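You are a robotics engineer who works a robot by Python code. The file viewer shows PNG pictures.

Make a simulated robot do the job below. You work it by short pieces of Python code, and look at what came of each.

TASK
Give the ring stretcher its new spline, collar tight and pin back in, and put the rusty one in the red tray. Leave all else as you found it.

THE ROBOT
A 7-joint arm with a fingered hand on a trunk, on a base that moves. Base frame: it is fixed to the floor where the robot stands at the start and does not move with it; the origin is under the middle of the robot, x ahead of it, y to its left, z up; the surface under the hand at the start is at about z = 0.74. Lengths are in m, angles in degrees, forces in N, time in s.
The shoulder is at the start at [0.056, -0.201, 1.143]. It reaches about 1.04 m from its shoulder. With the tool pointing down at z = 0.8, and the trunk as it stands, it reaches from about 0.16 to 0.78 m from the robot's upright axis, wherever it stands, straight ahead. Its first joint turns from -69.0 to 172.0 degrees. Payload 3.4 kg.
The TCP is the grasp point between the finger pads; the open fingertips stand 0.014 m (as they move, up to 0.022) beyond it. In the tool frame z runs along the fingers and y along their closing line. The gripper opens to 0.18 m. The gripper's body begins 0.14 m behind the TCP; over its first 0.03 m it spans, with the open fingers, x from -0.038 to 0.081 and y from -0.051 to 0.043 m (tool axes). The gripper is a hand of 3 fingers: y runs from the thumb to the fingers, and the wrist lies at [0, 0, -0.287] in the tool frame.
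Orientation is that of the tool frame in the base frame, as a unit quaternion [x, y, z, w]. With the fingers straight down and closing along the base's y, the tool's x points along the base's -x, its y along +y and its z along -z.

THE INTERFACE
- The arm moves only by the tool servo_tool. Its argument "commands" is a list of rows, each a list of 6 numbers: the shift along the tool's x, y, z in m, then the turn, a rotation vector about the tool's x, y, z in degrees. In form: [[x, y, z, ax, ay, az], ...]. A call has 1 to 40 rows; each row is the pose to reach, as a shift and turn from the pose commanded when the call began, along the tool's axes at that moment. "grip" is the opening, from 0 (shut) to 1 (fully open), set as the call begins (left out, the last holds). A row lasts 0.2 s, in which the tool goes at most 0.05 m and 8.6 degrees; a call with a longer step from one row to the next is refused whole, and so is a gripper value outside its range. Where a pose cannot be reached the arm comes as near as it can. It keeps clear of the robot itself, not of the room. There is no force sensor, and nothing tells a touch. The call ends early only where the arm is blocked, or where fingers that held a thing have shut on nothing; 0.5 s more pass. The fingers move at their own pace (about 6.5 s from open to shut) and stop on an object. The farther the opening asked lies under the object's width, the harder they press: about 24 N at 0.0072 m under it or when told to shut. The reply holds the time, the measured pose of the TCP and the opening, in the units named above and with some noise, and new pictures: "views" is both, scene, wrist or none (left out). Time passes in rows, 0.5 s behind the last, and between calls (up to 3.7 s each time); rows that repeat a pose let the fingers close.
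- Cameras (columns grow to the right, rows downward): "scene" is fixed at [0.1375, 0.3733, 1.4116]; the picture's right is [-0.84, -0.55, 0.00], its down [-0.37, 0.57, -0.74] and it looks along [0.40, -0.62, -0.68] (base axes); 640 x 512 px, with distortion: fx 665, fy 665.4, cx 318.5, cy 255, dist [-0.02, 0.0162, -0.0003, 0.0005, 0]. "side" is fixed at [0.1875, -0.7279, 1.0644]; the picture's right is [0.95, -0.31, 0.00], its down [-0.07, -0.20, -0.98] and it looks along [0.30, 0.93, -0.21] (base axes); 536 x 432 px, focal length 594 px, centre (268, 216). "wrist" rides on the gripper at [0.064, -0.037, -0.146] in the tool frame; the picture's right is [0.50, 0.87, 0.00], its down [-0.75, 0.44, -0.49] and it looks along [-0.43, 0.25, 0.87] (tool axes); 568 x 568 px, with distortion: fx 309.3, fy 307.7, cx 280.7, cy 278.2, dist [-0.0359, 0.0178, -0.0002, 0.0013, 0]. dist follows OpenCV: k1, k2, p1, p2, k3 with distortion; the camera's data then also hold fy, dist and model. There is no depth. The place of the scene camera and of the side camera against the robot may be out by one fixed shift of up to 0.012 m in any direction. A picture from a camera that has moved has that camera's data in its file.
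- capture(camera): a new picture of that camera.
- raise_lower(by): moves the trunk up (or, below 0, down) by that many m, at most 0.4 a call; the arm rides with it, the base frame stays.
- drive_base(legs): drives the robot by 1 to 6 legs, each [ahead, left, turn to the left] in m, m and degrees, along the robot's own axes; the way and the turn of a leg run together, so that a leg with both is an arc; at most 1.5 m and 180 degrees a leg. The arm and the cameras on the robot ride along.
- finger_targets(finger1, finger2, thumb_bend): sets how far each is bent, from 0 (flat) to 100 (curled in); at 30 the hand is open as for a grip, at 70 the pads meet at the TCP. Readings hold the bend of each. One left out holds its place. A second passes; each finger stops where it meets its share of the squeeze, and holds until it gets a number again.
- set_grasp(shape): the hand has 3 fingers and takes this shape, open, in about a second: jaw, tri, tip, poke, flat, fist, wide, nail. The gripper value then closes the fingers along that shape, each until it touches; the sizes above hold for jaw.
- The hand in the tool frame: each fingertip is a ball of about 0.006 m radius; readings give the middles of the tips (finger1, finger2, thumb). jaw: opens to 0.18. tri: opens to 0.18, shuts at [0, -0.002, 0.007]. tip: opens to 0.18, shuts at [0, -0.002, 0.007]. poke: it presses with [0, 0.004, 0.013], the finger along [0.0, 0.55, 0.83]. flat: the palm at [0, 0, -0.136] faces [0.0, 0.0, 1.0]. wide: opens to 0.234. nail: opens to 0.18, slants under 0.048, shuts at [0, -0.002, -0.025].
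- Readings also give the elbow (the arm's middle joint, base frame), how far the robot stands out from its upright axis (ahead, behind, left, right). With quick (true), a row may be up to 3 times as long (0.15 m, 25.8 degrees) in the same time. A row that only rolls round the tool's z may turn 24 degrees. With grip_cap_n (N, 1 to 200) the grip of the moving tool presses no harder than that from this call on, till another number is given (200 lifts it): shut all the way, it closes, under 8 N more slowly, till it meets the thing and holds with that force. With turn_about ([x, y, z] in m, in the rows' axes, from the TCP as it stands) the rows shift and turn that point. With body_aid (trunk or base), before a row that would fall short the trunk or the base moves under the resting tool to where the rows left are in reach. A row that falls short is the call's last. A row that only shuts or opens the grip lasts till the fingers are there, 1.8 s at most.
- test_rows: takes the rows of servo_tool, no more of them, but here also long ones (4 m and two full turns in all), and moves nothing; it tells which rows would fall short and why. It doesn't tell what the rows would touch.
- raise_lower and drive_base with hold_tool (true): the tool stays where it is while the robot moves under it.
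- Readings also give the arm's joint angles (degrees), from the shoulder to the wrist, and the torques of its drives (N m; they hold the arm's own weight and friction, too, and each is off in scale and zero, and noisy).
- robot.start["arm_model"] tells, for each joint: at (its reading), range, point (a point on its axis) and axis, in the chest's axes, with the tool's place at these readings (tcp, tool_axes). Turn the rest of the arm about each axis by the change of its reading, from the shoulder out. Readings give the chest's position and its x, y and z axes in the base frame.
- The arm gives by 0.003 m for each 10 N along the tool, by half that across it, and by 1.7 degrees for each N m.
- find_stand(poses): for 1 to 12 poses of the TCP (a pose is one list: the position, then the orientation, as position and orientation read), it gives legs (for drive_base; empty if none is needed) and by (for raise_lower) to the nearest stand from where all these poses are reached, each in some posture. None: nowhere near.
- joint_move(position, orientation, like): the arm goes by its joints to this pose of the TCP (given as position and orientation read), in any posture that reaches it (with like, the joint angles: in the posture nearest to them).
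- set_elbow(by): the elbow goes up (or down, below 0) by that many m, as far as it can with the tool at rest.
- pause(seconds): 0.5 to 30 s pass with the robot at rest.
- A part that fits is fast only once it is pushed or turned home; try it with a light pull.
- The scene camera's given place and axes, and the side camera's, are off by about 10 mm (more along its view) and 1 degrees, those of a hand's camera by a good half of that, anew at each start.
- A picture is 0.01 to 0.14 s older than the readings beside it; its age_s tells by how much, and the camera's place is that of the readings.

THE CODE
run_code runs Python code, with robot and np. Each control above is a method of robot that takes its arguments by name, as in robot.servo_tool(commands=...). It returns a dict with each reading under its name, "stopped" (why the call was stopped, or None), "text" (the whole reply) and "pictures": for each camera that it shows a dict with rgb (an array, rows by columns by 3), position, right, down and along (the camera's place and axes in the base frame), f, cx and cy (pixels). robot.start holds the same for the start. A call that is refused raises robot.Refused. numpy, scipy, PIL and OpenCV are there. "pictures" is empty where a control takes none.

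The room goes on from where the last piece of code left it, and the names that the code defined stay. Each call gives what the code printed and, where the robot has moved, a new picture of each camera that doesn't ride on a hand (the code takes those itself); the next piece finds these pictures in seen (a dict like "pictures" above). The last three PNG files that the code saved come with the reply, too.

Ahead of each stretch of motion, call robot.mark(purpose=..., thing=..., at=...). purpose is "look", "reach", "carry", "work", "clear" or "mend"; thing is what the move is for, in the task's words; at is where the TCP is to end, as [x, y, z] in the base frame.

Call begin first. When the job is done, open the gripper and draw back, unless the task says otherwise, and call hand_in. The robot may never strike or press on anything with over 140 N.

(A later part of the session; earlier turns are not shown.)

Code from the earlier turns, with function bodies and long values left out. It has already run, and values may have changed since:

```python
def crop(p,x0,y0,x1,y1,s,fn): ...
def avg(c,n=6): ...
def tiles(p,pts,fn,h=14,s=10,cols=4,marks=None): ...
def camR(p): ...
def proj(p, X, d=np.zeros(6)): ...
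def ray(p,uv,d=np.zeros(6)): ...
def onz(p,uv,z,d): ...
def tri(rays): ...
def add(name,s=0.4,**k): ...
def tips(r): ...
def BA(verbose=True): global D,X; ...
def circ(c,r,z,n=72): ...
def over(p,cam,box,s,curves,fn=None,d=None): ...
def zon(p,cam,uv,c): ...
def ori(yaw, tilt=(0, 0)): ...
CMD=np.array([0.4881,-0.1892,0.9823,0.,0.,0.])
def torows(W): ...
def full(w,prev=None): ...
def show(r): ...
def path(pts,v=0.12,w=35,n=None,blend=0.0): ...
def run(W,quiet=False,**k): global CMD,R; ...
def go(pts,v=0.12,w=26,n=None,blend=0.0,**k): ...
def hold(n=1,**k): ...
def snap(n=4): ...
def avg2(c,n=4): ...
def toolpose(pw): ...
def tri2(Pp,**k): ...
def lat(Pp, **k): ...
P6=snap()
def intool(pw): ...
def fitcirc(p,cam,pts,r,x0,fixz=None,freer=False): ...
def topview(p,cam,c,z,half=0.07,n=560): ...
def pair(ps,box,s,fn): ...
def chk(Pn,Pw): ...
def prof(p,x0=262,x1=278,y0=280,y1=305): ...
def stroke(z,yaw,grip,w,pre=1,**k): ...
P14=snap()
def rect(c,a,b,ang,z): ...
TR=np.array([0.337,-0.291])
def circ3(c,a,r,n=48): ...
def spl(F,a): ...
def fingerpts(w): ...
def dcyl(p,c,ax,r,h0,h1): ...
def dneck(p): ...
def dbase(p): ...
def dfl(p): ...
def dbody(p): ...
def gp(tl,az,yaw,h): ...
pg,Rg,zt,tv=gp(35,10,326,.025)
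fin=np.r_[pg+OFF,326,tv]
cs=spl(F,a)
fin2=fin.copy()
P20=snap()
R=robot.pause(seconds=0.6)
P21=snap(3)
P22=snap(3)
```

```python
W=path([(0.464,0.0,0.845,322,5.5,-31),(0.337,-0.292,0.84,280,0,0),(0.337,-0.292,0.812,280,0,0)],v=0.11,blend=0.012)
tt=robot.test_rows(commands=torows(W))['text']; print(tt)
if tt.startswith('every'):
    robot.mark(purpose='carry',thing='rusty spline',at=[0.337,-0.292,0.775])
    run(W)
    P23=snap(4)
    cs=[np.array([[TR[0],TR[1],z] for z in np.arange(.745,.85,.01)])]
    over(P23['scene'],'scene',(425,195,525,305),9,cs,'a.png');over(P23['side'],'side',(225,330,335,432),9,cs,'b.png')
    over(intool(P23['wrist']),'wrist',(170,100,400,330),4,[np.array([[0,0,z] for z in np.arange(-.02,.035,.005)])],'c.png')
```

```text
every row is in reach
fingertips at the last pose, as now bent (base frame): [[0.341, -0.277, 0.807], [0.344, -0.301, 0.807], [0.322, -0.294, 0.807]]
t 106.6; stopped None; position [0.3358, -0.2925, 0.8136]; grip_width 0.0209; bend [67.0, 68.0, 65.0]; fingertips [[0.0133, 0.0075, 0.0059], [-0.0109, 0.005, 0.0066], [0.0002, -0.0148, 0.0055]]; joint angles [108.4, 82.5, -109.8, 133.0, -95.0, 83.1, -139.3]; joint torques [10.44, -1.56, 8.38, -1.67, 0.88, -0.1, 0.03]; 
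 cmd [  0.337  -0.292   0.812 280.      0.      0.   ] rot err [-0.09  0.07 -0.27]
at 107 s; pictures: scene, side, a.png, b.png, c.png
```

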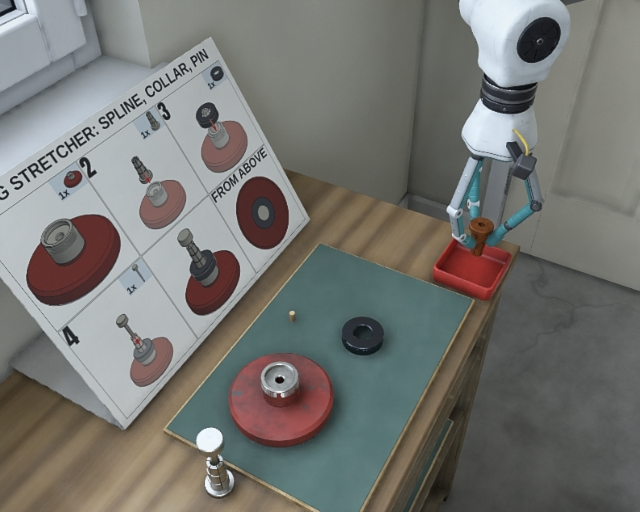

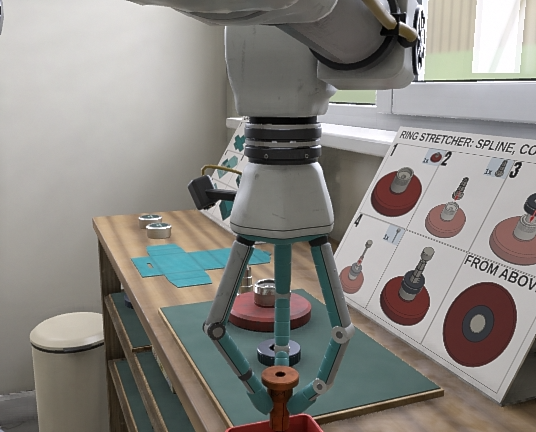

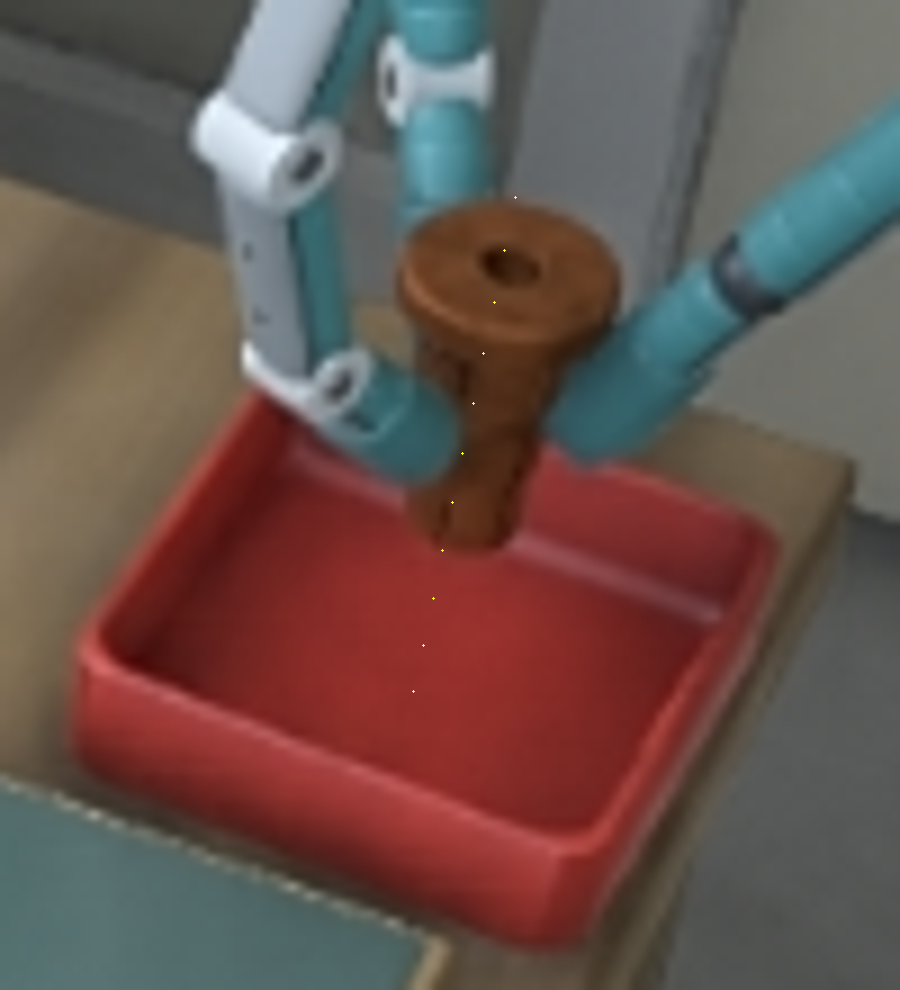

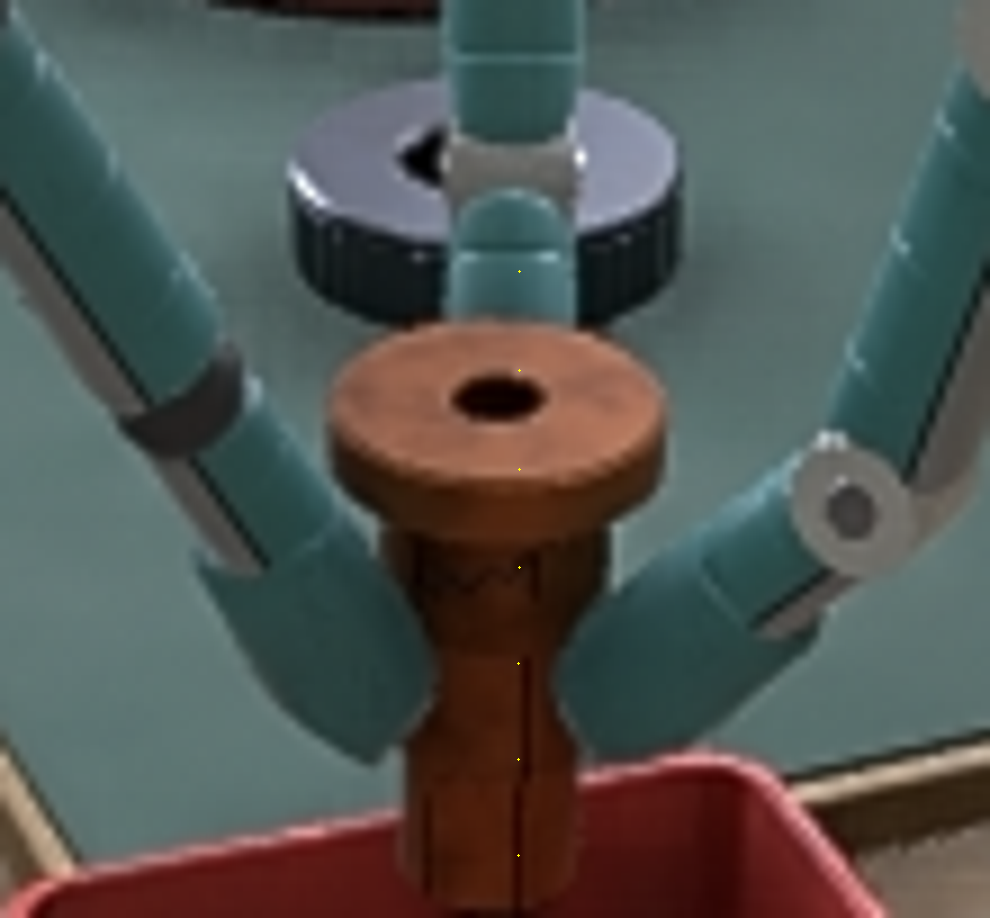

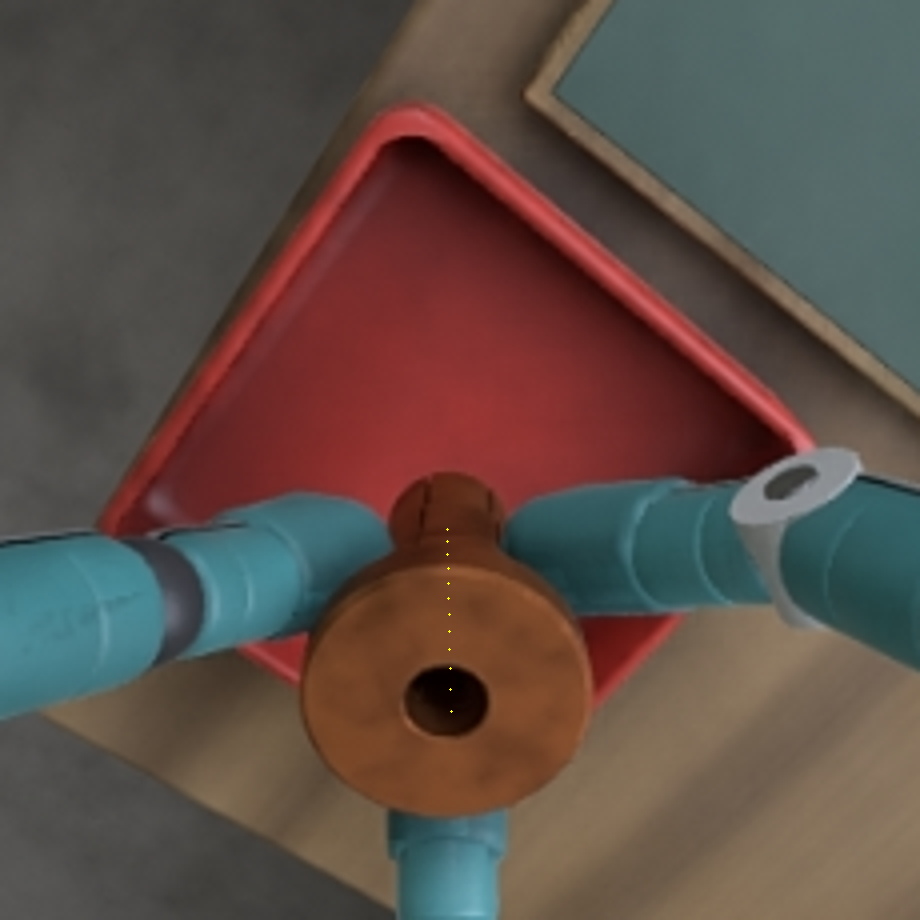

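```python
F,e=tri2(P23,scene=(425+511/9,195+267/9),side=(225+498/9,330+396/9)); print(F,e)
Tp,e=tri2(P23,scene=(425+468/9,195+518/9),side=(225+488/9,330+868/9)); print(Tp,e)
print('floor corner',tri([ray(P23['scene'],(425+288/9,195+452/9),D['scene']),ray(P14['wrist'],(40+240/6,310+668/6),D['wrist'])]))
print('floor corner2',tri([ray(P23['scene'],(425+722/9,195+612/9),D['scene']),ray(P23['wrist'],(170+157/4,100+500/4),D['wrist'])]))
print('mat corner',tri([ray(P23['scene'],(473,299.2),D['scene']),ray(P23['wrist'],(170+553/4,100+92/4),D['wrist'])]))
cs=spl(F,Tp-F)+[rect(TR,.037,.037,4,.745),rect(TR,.042,.042,4,.766)]
over(P23['scene'],'scene',(425,195,525,305),8,cs,'a.png');over(P23['side'],'side',(225,330,335,432),8,cs,'b.png');over(P23['wrist'],'wrist',(170,100,400,330),4,cs,'c.png')
```

```text
[ 0.33524733 -0.29056793  0.83265387] [0.25, 0.25]
[ 0.33411047 -0.2903935   0.78381901] [0.05, 0.05]
floor corner [ 0.37509459 -0.32626064  0.74899642]
floor corner2 [ 0.30183509 -0.32611332  0.75220062]
mat corner [ 0.31138541 -0.23795783  0.75152191]
at 107 s; pictures: a.png, b.png, c.png
```

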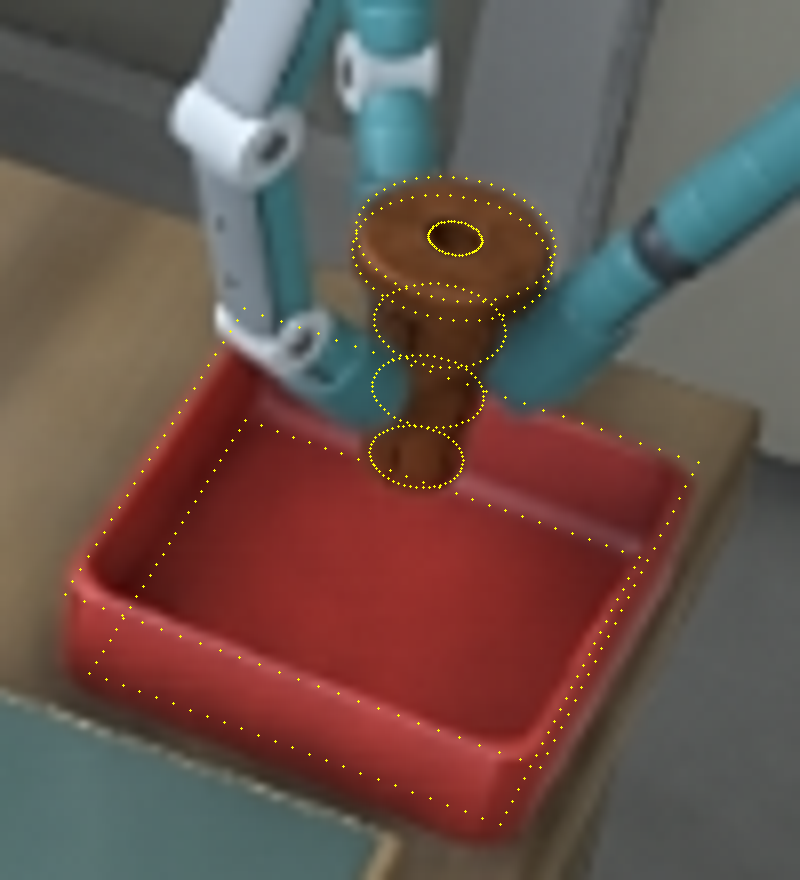

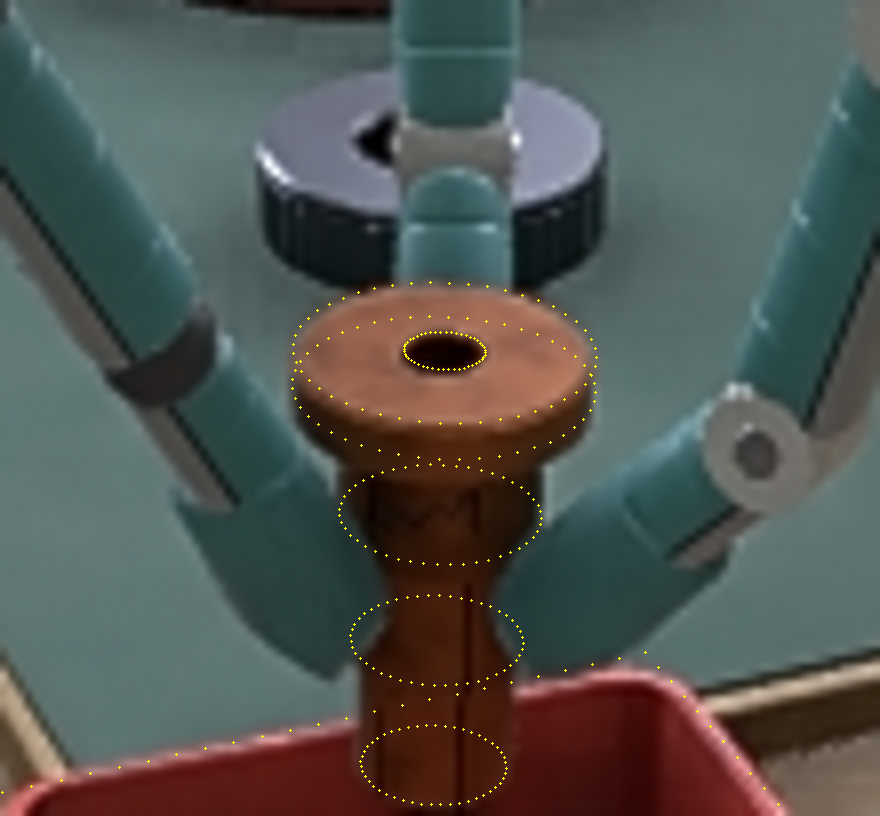

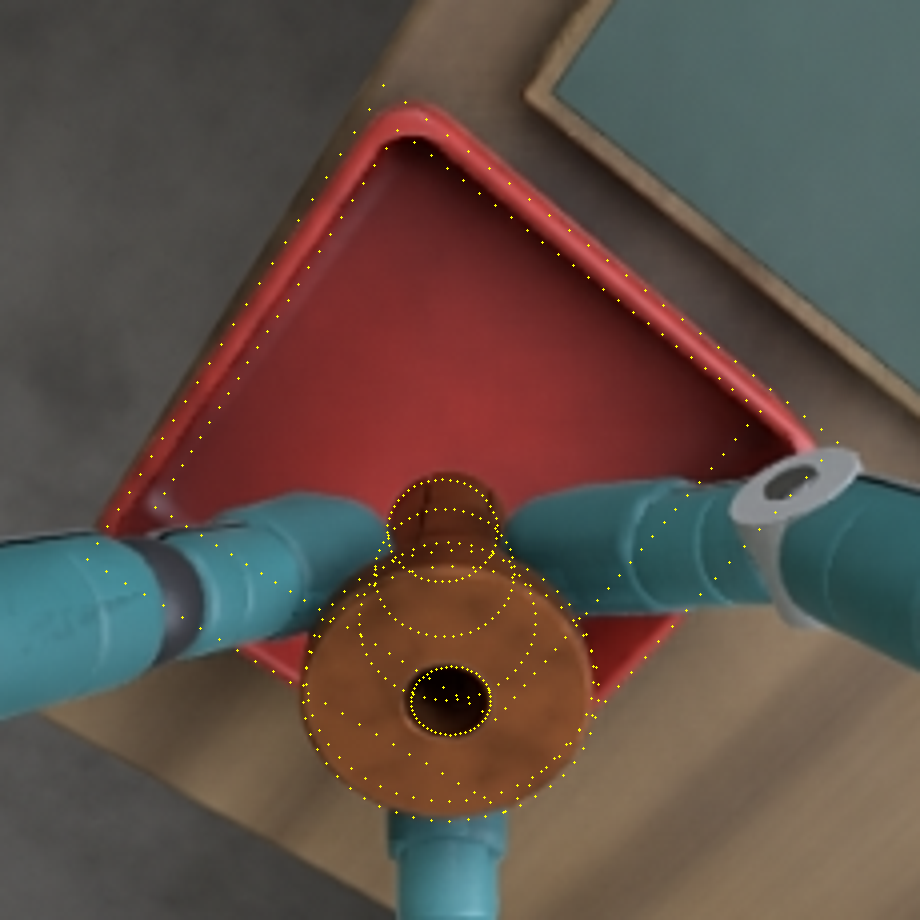

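```python
go([(0.3378,-0.292,0.775,280,0,-1.1)],v=0.03)
P24=snap(4)
def dark(p,box,th=0.5):
    x0,y0,x1,y1=box; g=p['rgb'][y0:y1,x0:x1,0].astype(float); lo,hi=np.percentile(g,5),np.percentile(g,80)
    w=np.clip((hi-g)/(hi-lo)*2.5-0.9,0,1); yy,xx=np.mgrid[y0:y1,x0:x1]+.5
    return np.array([(w*xx).sum(),(w*yy).sum()])/w.sum(), w.sum()
print(dark(P23['wrist'],(265,260,298,290)),dark(P24['wrist'],(265,260,298,292)))
over(P24['scene'],'scene',(425,205,525,305),9,[],'a.png');over(P24['side'],'side',(225,350,335,432),9,[],'b.png')
pair([P23['wrist'],P24['wrist']],(220,190,350,320),4.5,'c.png')
```

```text
t 108.9; stopped None; position [0.3369, -0.2914, 0.7772]; grip_width 0.0209; bend [67.0, 68.0, 65.0]; fingertips [[0.0133, 0.0075, 0.0059], [-0.0109, 0.005, 0.0066], [0.0002, -0.0148, 0.0055]]; joint angles [103.9, 81.9, -111.8, 132.5, -100.5, 78.1, -138.2]; joint torques [10.26, -1.17, 7.42, -0.42, 0.94, -0.14, 0.05]; 
 cmd [  0.3378  -0.292    0.775  280.       0.      -1.1   ] rot err [-0.    0.21 -0.18]
(array([282.07048289, 275.00673098]), np.float64(265.7318181818182)) (array([282.1763926 , 275.01621746]), np.float64(258.4092592592593))
at 109 s; pictures: scene, side, a.png, b.png, c.png
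```

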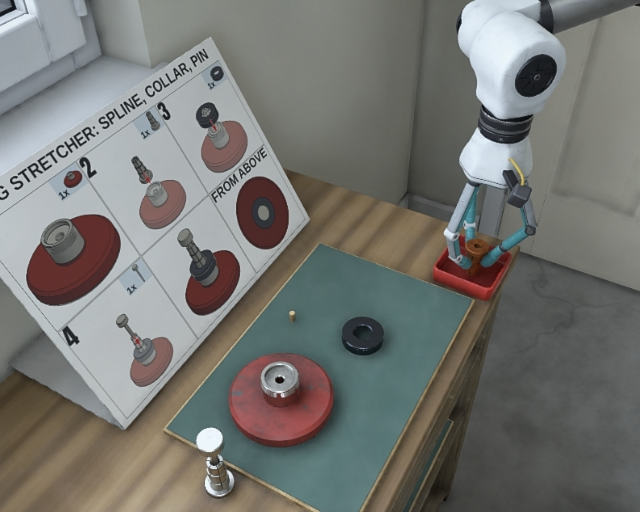

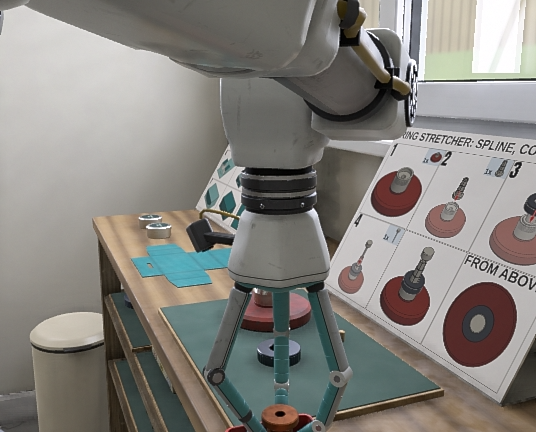

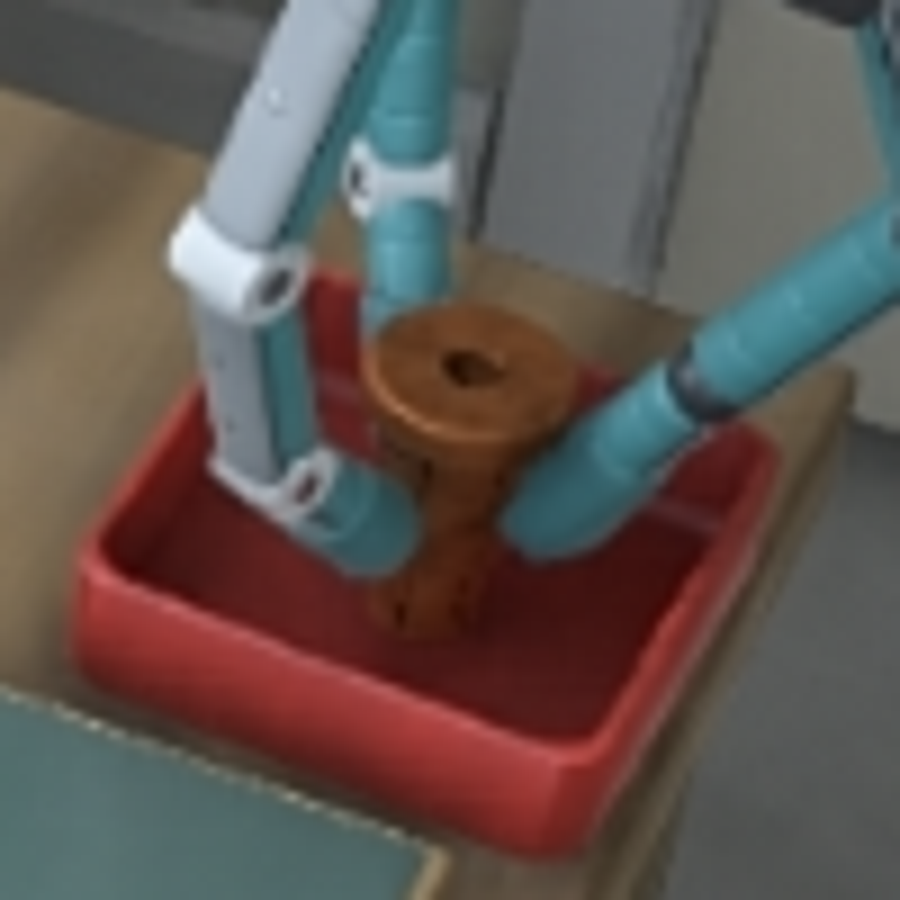

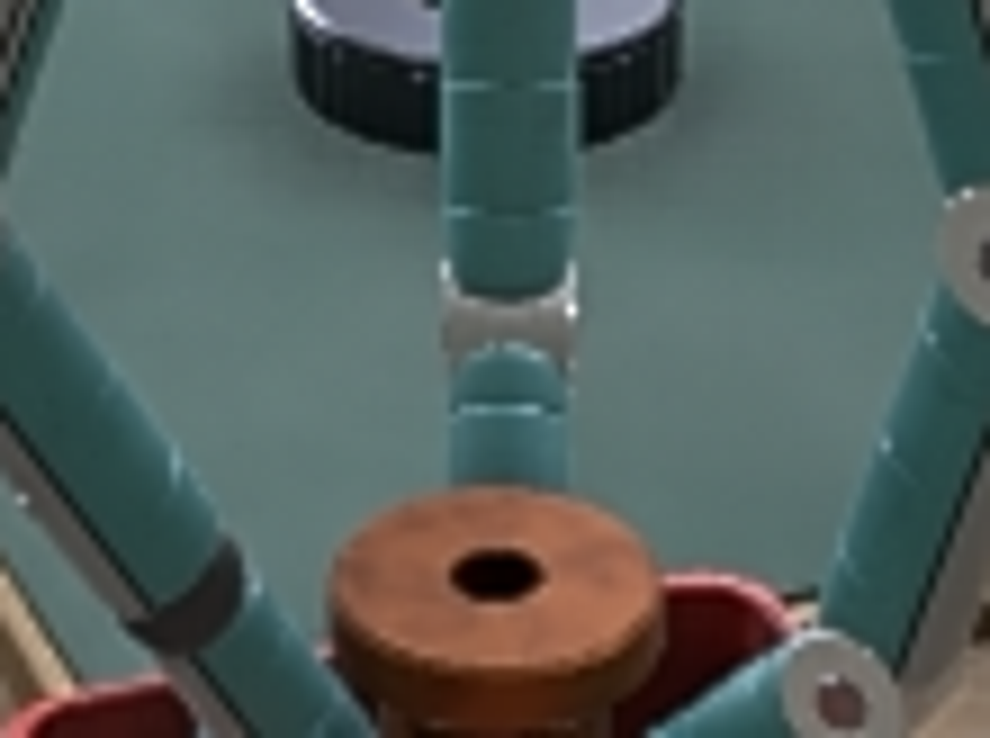

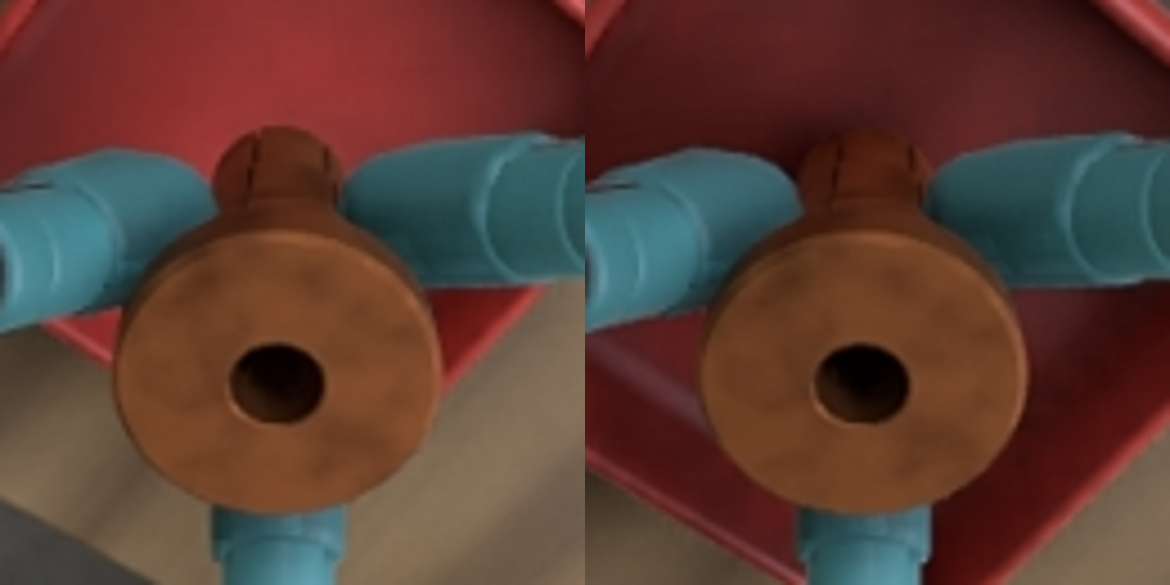

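```python
print(tri2(P24,scene=(425+470/9,205+369/9),side=(225+496/9,350+574/9)),dark(P24['side'],(271,408,290,420)))
go([(0.3378,-0.292,0.7728)],v=0.01)
P25=snap(4)
print(dark(P24['wrist'],(265,260,298,292)),dark(P25['wrist'],(265,260,298,292)),dark(P25['side'],(271,409,290,422)))
pair([P24['scene'],P25['scene']],(445,225,505,295),9,'a.png');pair([P24['side'],P25['side']],(250,390,310,432),9,'b.png')
pair([P24['wrist'],P25['wrist']],(220,190,350,320),4.5,'c.png')
```

```text
(array([ 0.335289  , -0.28991751,  0.79542313]), [0.19, 0.19]) (array([280.10104956, 413.99923967]), np.float64(43.84052287581699))
t 109.5; stopped None; position [0.3373, -0.2915, 0.7744]; grip_width 0.021; bend [67.0, 68.0, 65.0]; fingertips [[0.0133, 0.0075, 0.0059], [-0.0113, 0.006, 0.0058], [0.0002, -0.0148, 0.0055]]; joint angles [103.7, 81.9, -111.8, 132.4, -100.6, 77.8, -138.3]; joint torques [9.92, -0.85, 7.98, -0.75, 0.8, -0.05, -0.03]; 
 cmd [  0.3378  -0.292    0.7728 280.       0.      -1.1   ] rot err [-0.07  0.12 -0.18]
(array([282.1763926 , 275.01621746]), np.float64(258.4092592592593)) (array([282.18563466, 275.00195795]), np.float64(257.6909090909091)) (array([280.06874988, 415.18542101]), np.float64(43.778847413228554))
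at 110 s; pictures: scene, side, a.png, b.png, c.png
```

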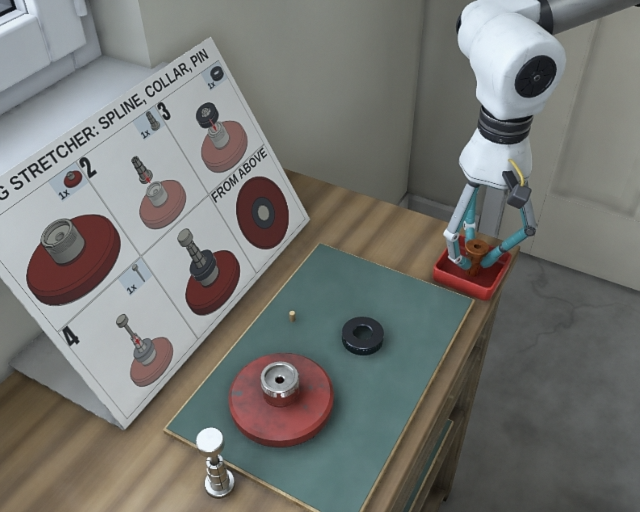

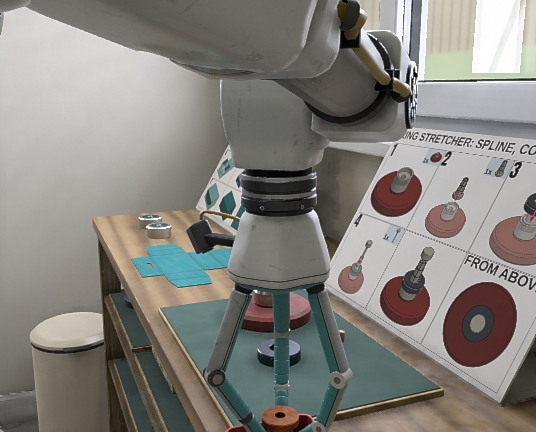

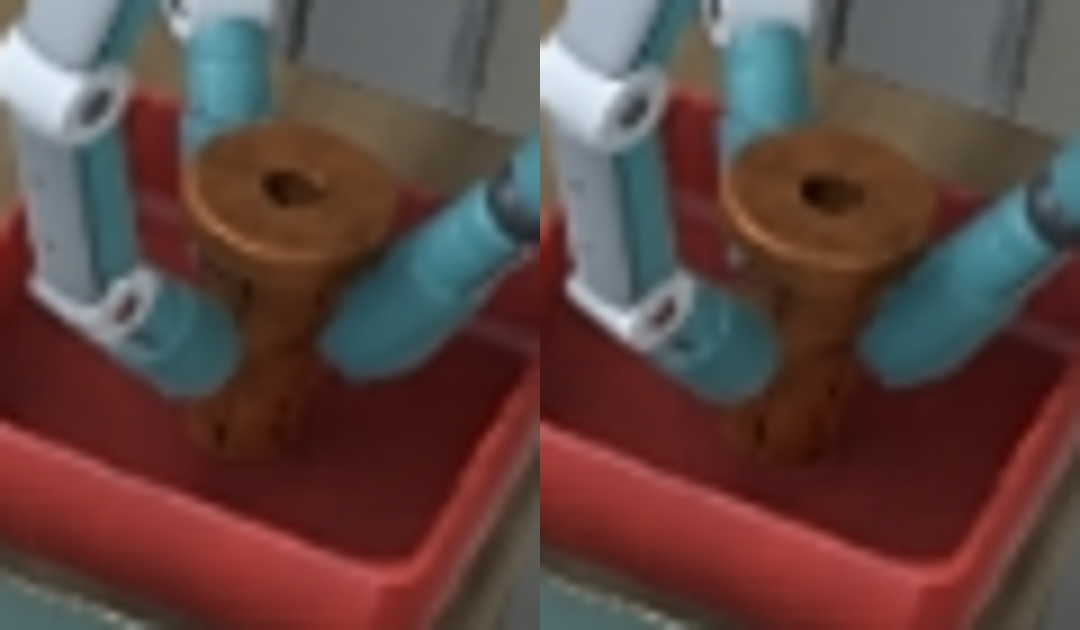

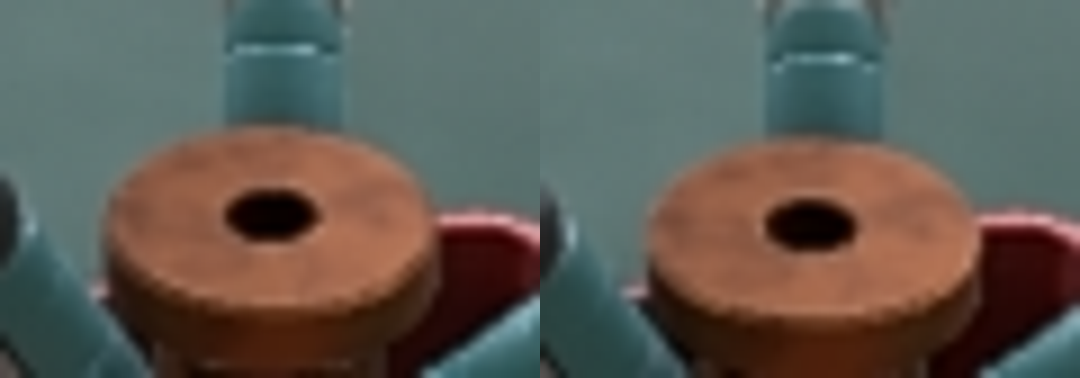

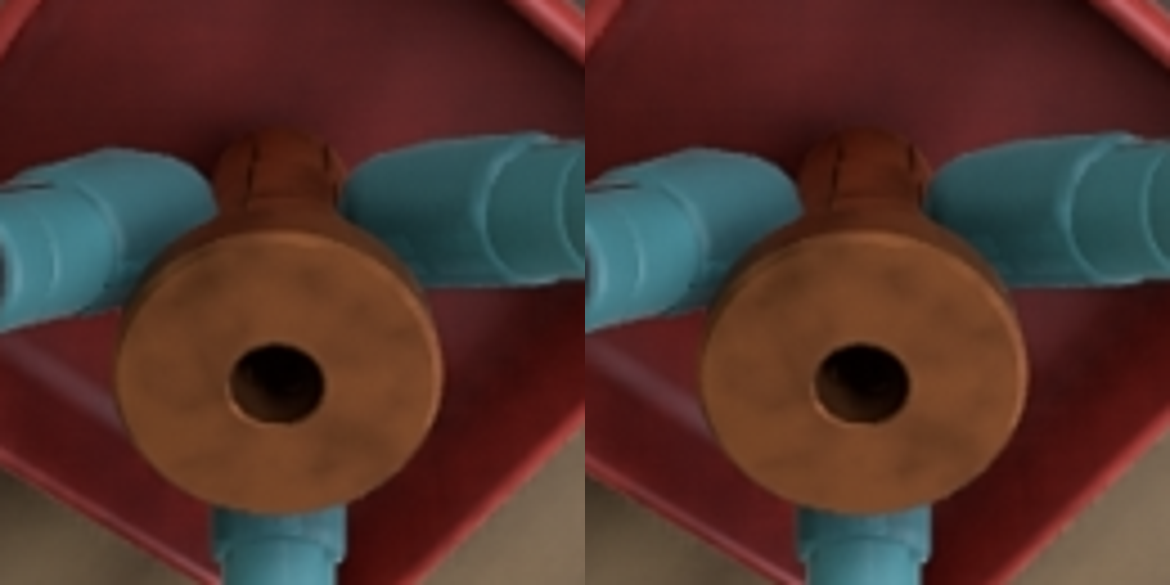

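```python
run(np.vstack([path([(0.3378,-0.292,0.771)],n=2),[full((0.3378,-0.292,0.771))]*2]))
P26=snap(4)
print(dark(P26['wrist'],(265,260,298,292)),dark(P26['side'],(271,410,290,424)))
pair([P25['scene'],P26['scene']],(445,225,505,295),9,'a.png');pair([P25['side'],P26['side']],(250,390,310,432),9,'b.png')
pair([P25['wrist'],P26['wrist']],(220,190,350,320),4.5,'c.png')
```

```text
t 110.4; stopped None; position [0.3367, -0.2918, 0.7741]; grip_width 0.0216; bend [67.0, 68.0, 65.0]; fingertips [[0.0133, 0.0075, 0.0059], [-0.0113, 0.006, 0.0058], [0.0, -0.0137, 0.0066]]; joint angles [103.6, 82.0, -111.8, 132.4, -100.8, 77.7, -138.4]; joint torques [9.52, 0.22, 6.8, -1.42, 0.68, 0.26, -0.09]; 
 cmd [  0.3378  -0.292    0.771  280.       0.      -1.1   ] rot err [-0.08  0.12 -0.1 ]
(array([283.9774356 , 275.12547621]), np.float64(259.0652173913044)) (array([280.10150175, 415.26630234]), np.float64(42.063036303630355))
at 110 s; pictures: scene, side, a.png, b.png, c.png
```

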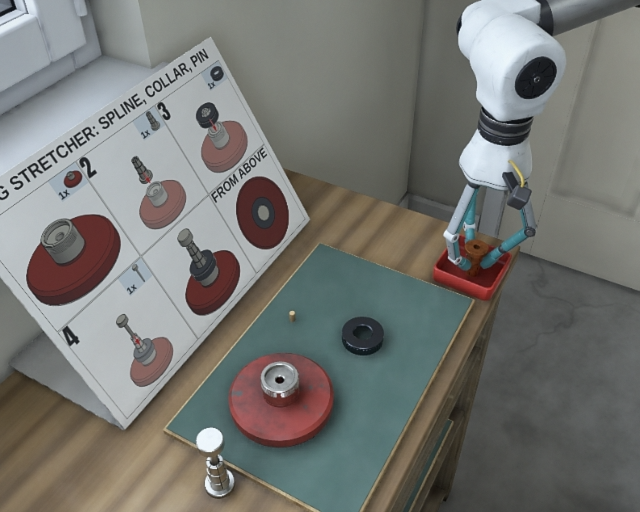

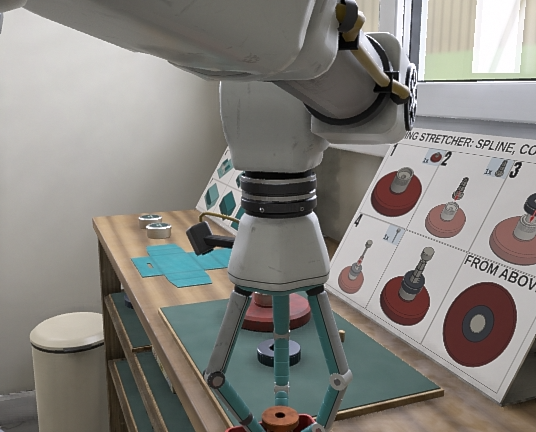

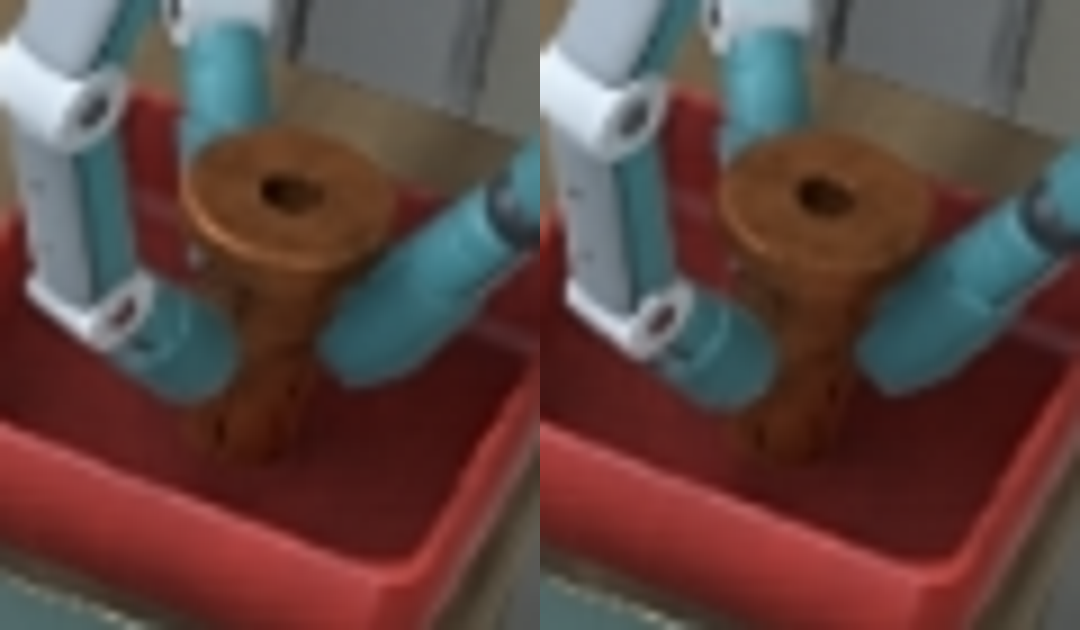

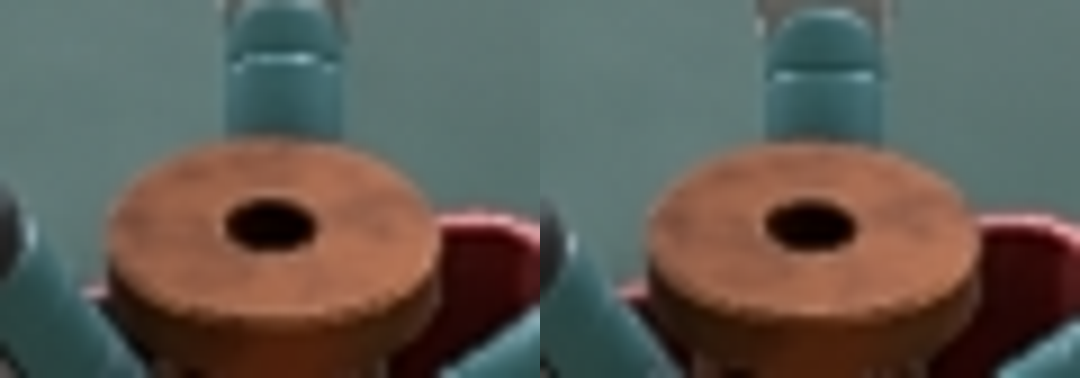

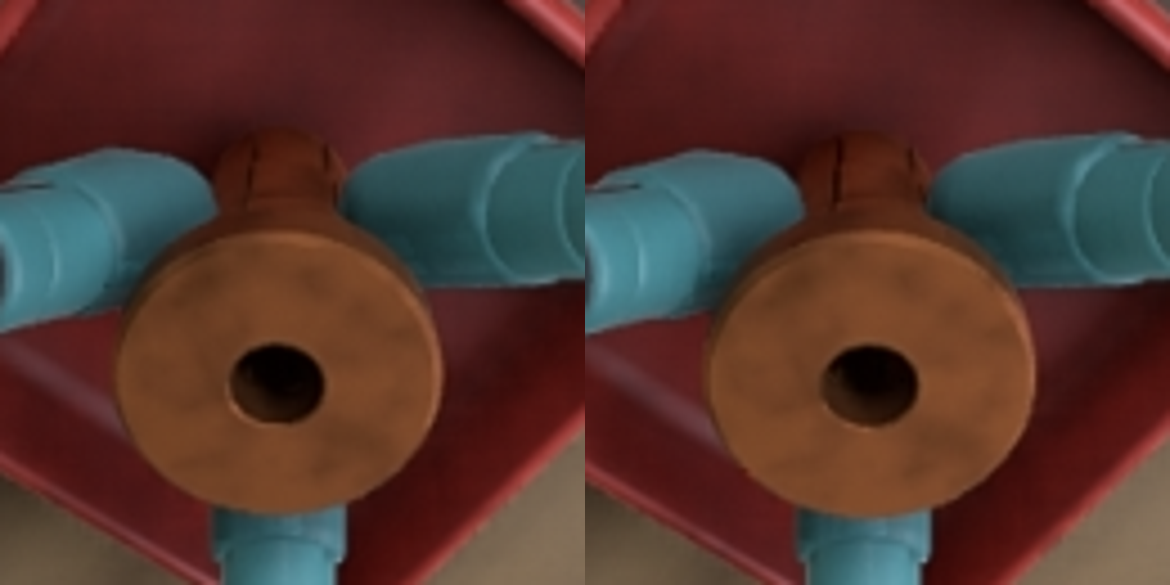

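```python
robot.mark(purpose='clear',thing='rusty spline',at=[0.3378,-0.292,0.83])
go([(0.3378,-0.292,0.7735)],n=2,quiet=True)
hold(1,grip=0.046/0.18)
P27=snap(4)
print(dark(P27['wrist'],(265,260,298,292)),dark(P27['side'],(271,410,290,424)))
pair([P26['scene'],P27['scene']],(435,225,515,305),7,'a.png');pair([P26['side'],P27['side']],(250,390,310,432),9,'b.png')
pair([P26['wrist'],P27['wrist']],(200,170,370,340),3.5,'c.png')
```

```text
t 112.4; stopped None; position [0.3359, -0.2921, 0.775]; grip_width 0.0447; bend [60.0, 60.0, 60.0]; fingertips [[0.0245, 0.0143, 0.0066], [-0.0246, 0.0147, 0.007], [0.0004, -0.0285, 0.0067]]; joint angles [103.6, 82.2, -111.7, 132.5, -100.6, 77.9, -138.5]; joint torques [10.76, -0.97, 8.11, -0.51, 0.86, -0.05, 0.03]; 
 cmd [  0.3378  -0.292    0.7735 280.       0.      -1.1   ] rot err [-0.07  0.12 -0.18]
(array([283.585524  , 273.96587236]), np.float64(258.5678899082569)) (array([279.78546837, 415.97694566]), np.float64(41.23217247097844))
at 112 s; pictures: scene, side, a.png, b.png, c.png
```

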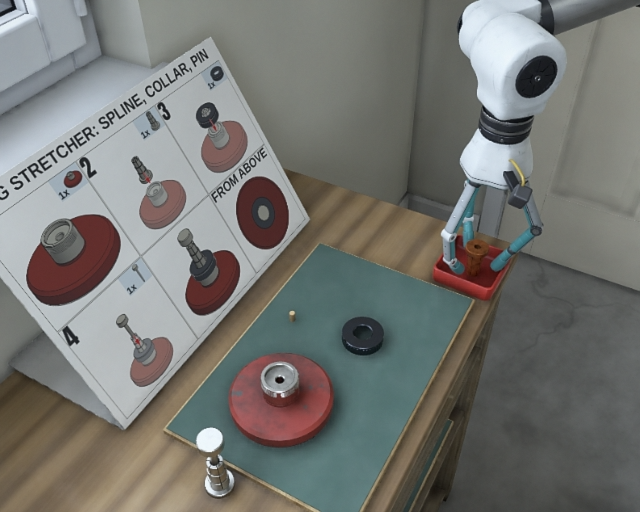

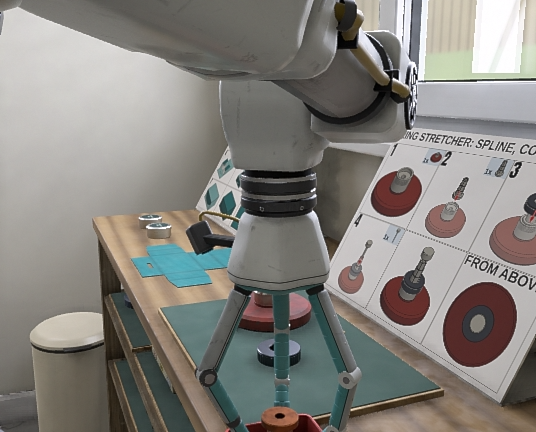

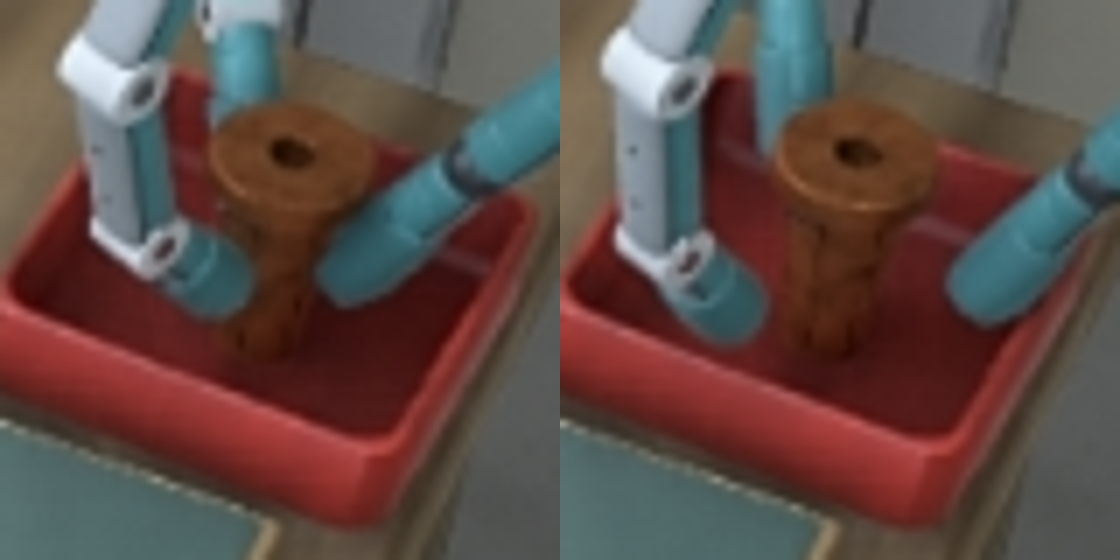

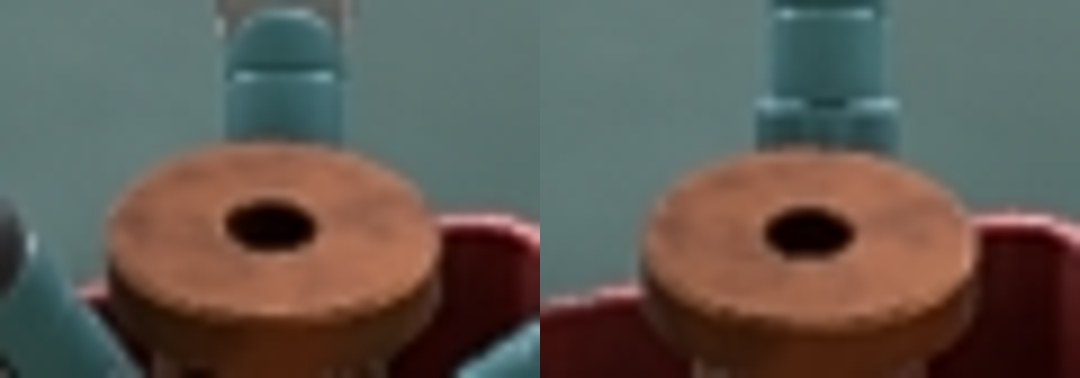

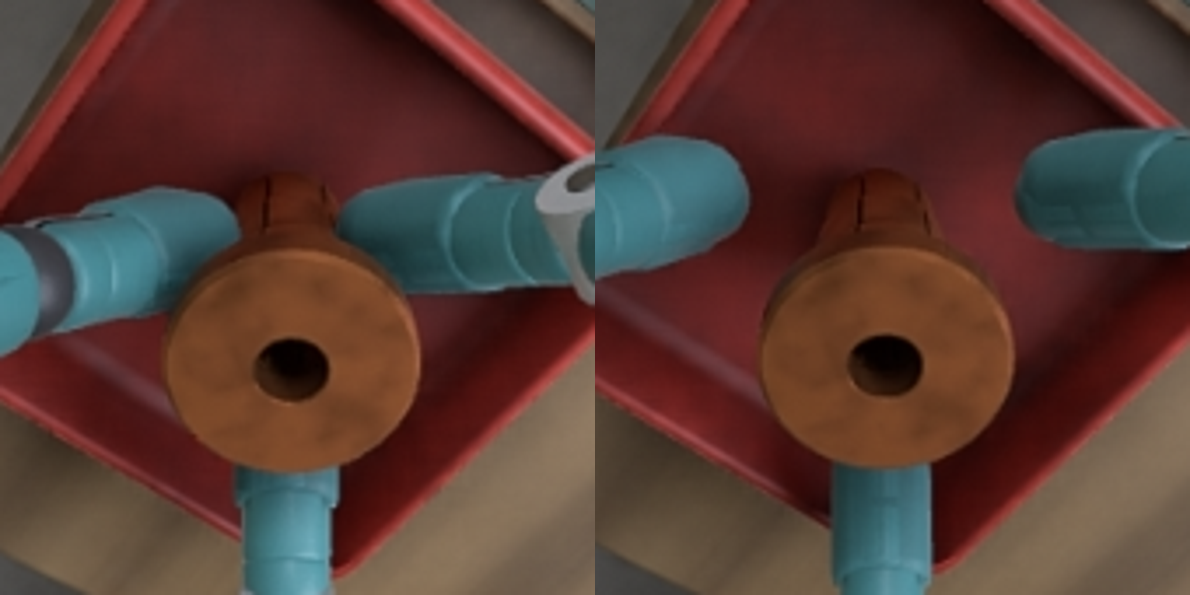

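```python
PH,e=tri2(P6,scene=(180+149/5,310+650/5),side=(215+243/8,225+143/8)); print(PH,e)
robot.mark(purpose='reach',thing='pin',at=[0.4295,0.1457,0.833])
W=path([(0.3378,-0.292,0.875,280,0,-1.0),(0.4295,0.1457,0.895,280,0,0),(0.4295,0.1457,0.833,280,0,0)],v=0.135,blend=0.014)
print(len(W),np.round(W[:9,:3],4),np.round(W[-7:,:3],4))
run(W)
P28=snap(4)
cs=[circ(PH,.013,PH[2]),tips(R)]
over(P28['scene'],'scene',(160,390,270,510),6,cs,'a.png');over(P28['side'],'side',(205,210,295,310),8,cs,'b.png')
over(intool(P28['wrist']),'wrist',(200,180,370,340),5,[circ([0,0],.013,0.0015)],'c.png')
```

```text
[0.42671765 0.14860422 0.83183223] [0.04, 0.04]
34 [[ 0.3378 -0.292   0.7751]
 [ 0.3378 -0.292   0.7796]
 [ 0.3378 -0.292   0.7869]
 [ 0.3378 -0.292   0.7969]
 [ 0.3378 -0.292   0.8093]
 [ 0.3378 -0.292   0.8239]
 [ 0.3378 -0.292   0.8405]
 [ 0.338  -0.2911  0.8582]
 [ 0.3394 -0.2842  0.8717]] [[0.4292 0.1441 0.8817]
 [0.4295 0.1455 0.8686]
 [0.4295 0.1457 0.8564]
 [0.4295 0.1457 0.8464]
 [0.4295 0.1457 0.8391]
 [0.4295 0.1457 0.8346]
 [0.4295 0.1457 0.833 ]]
t 119.7; stopped None; position [0.429, 0.1468, 0.8358]; grip_width 0.045; bend [60.0, 60.0, 60.0]; fingertips [[0.0254, 0.0148, 0.0077], [-0.0246, 0.0147, 0.007], [0.0004, -0.0285, 0.0067]]; joint angles [106.9, 4.2, -104.0, 93.1, -81.0, 76.7, -103.5]; joint torques [23.62, 2.97, 9.87, -3.35, 0.84, -0.06, 0.0]; 
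 cmd [  0.4295   0.1457   0.833  280.       0.       0.    ] rot err [-0.15 -0.18  0.3 ]
at 120 s; pictures: scene, side, a.png, b.png, c.png
```

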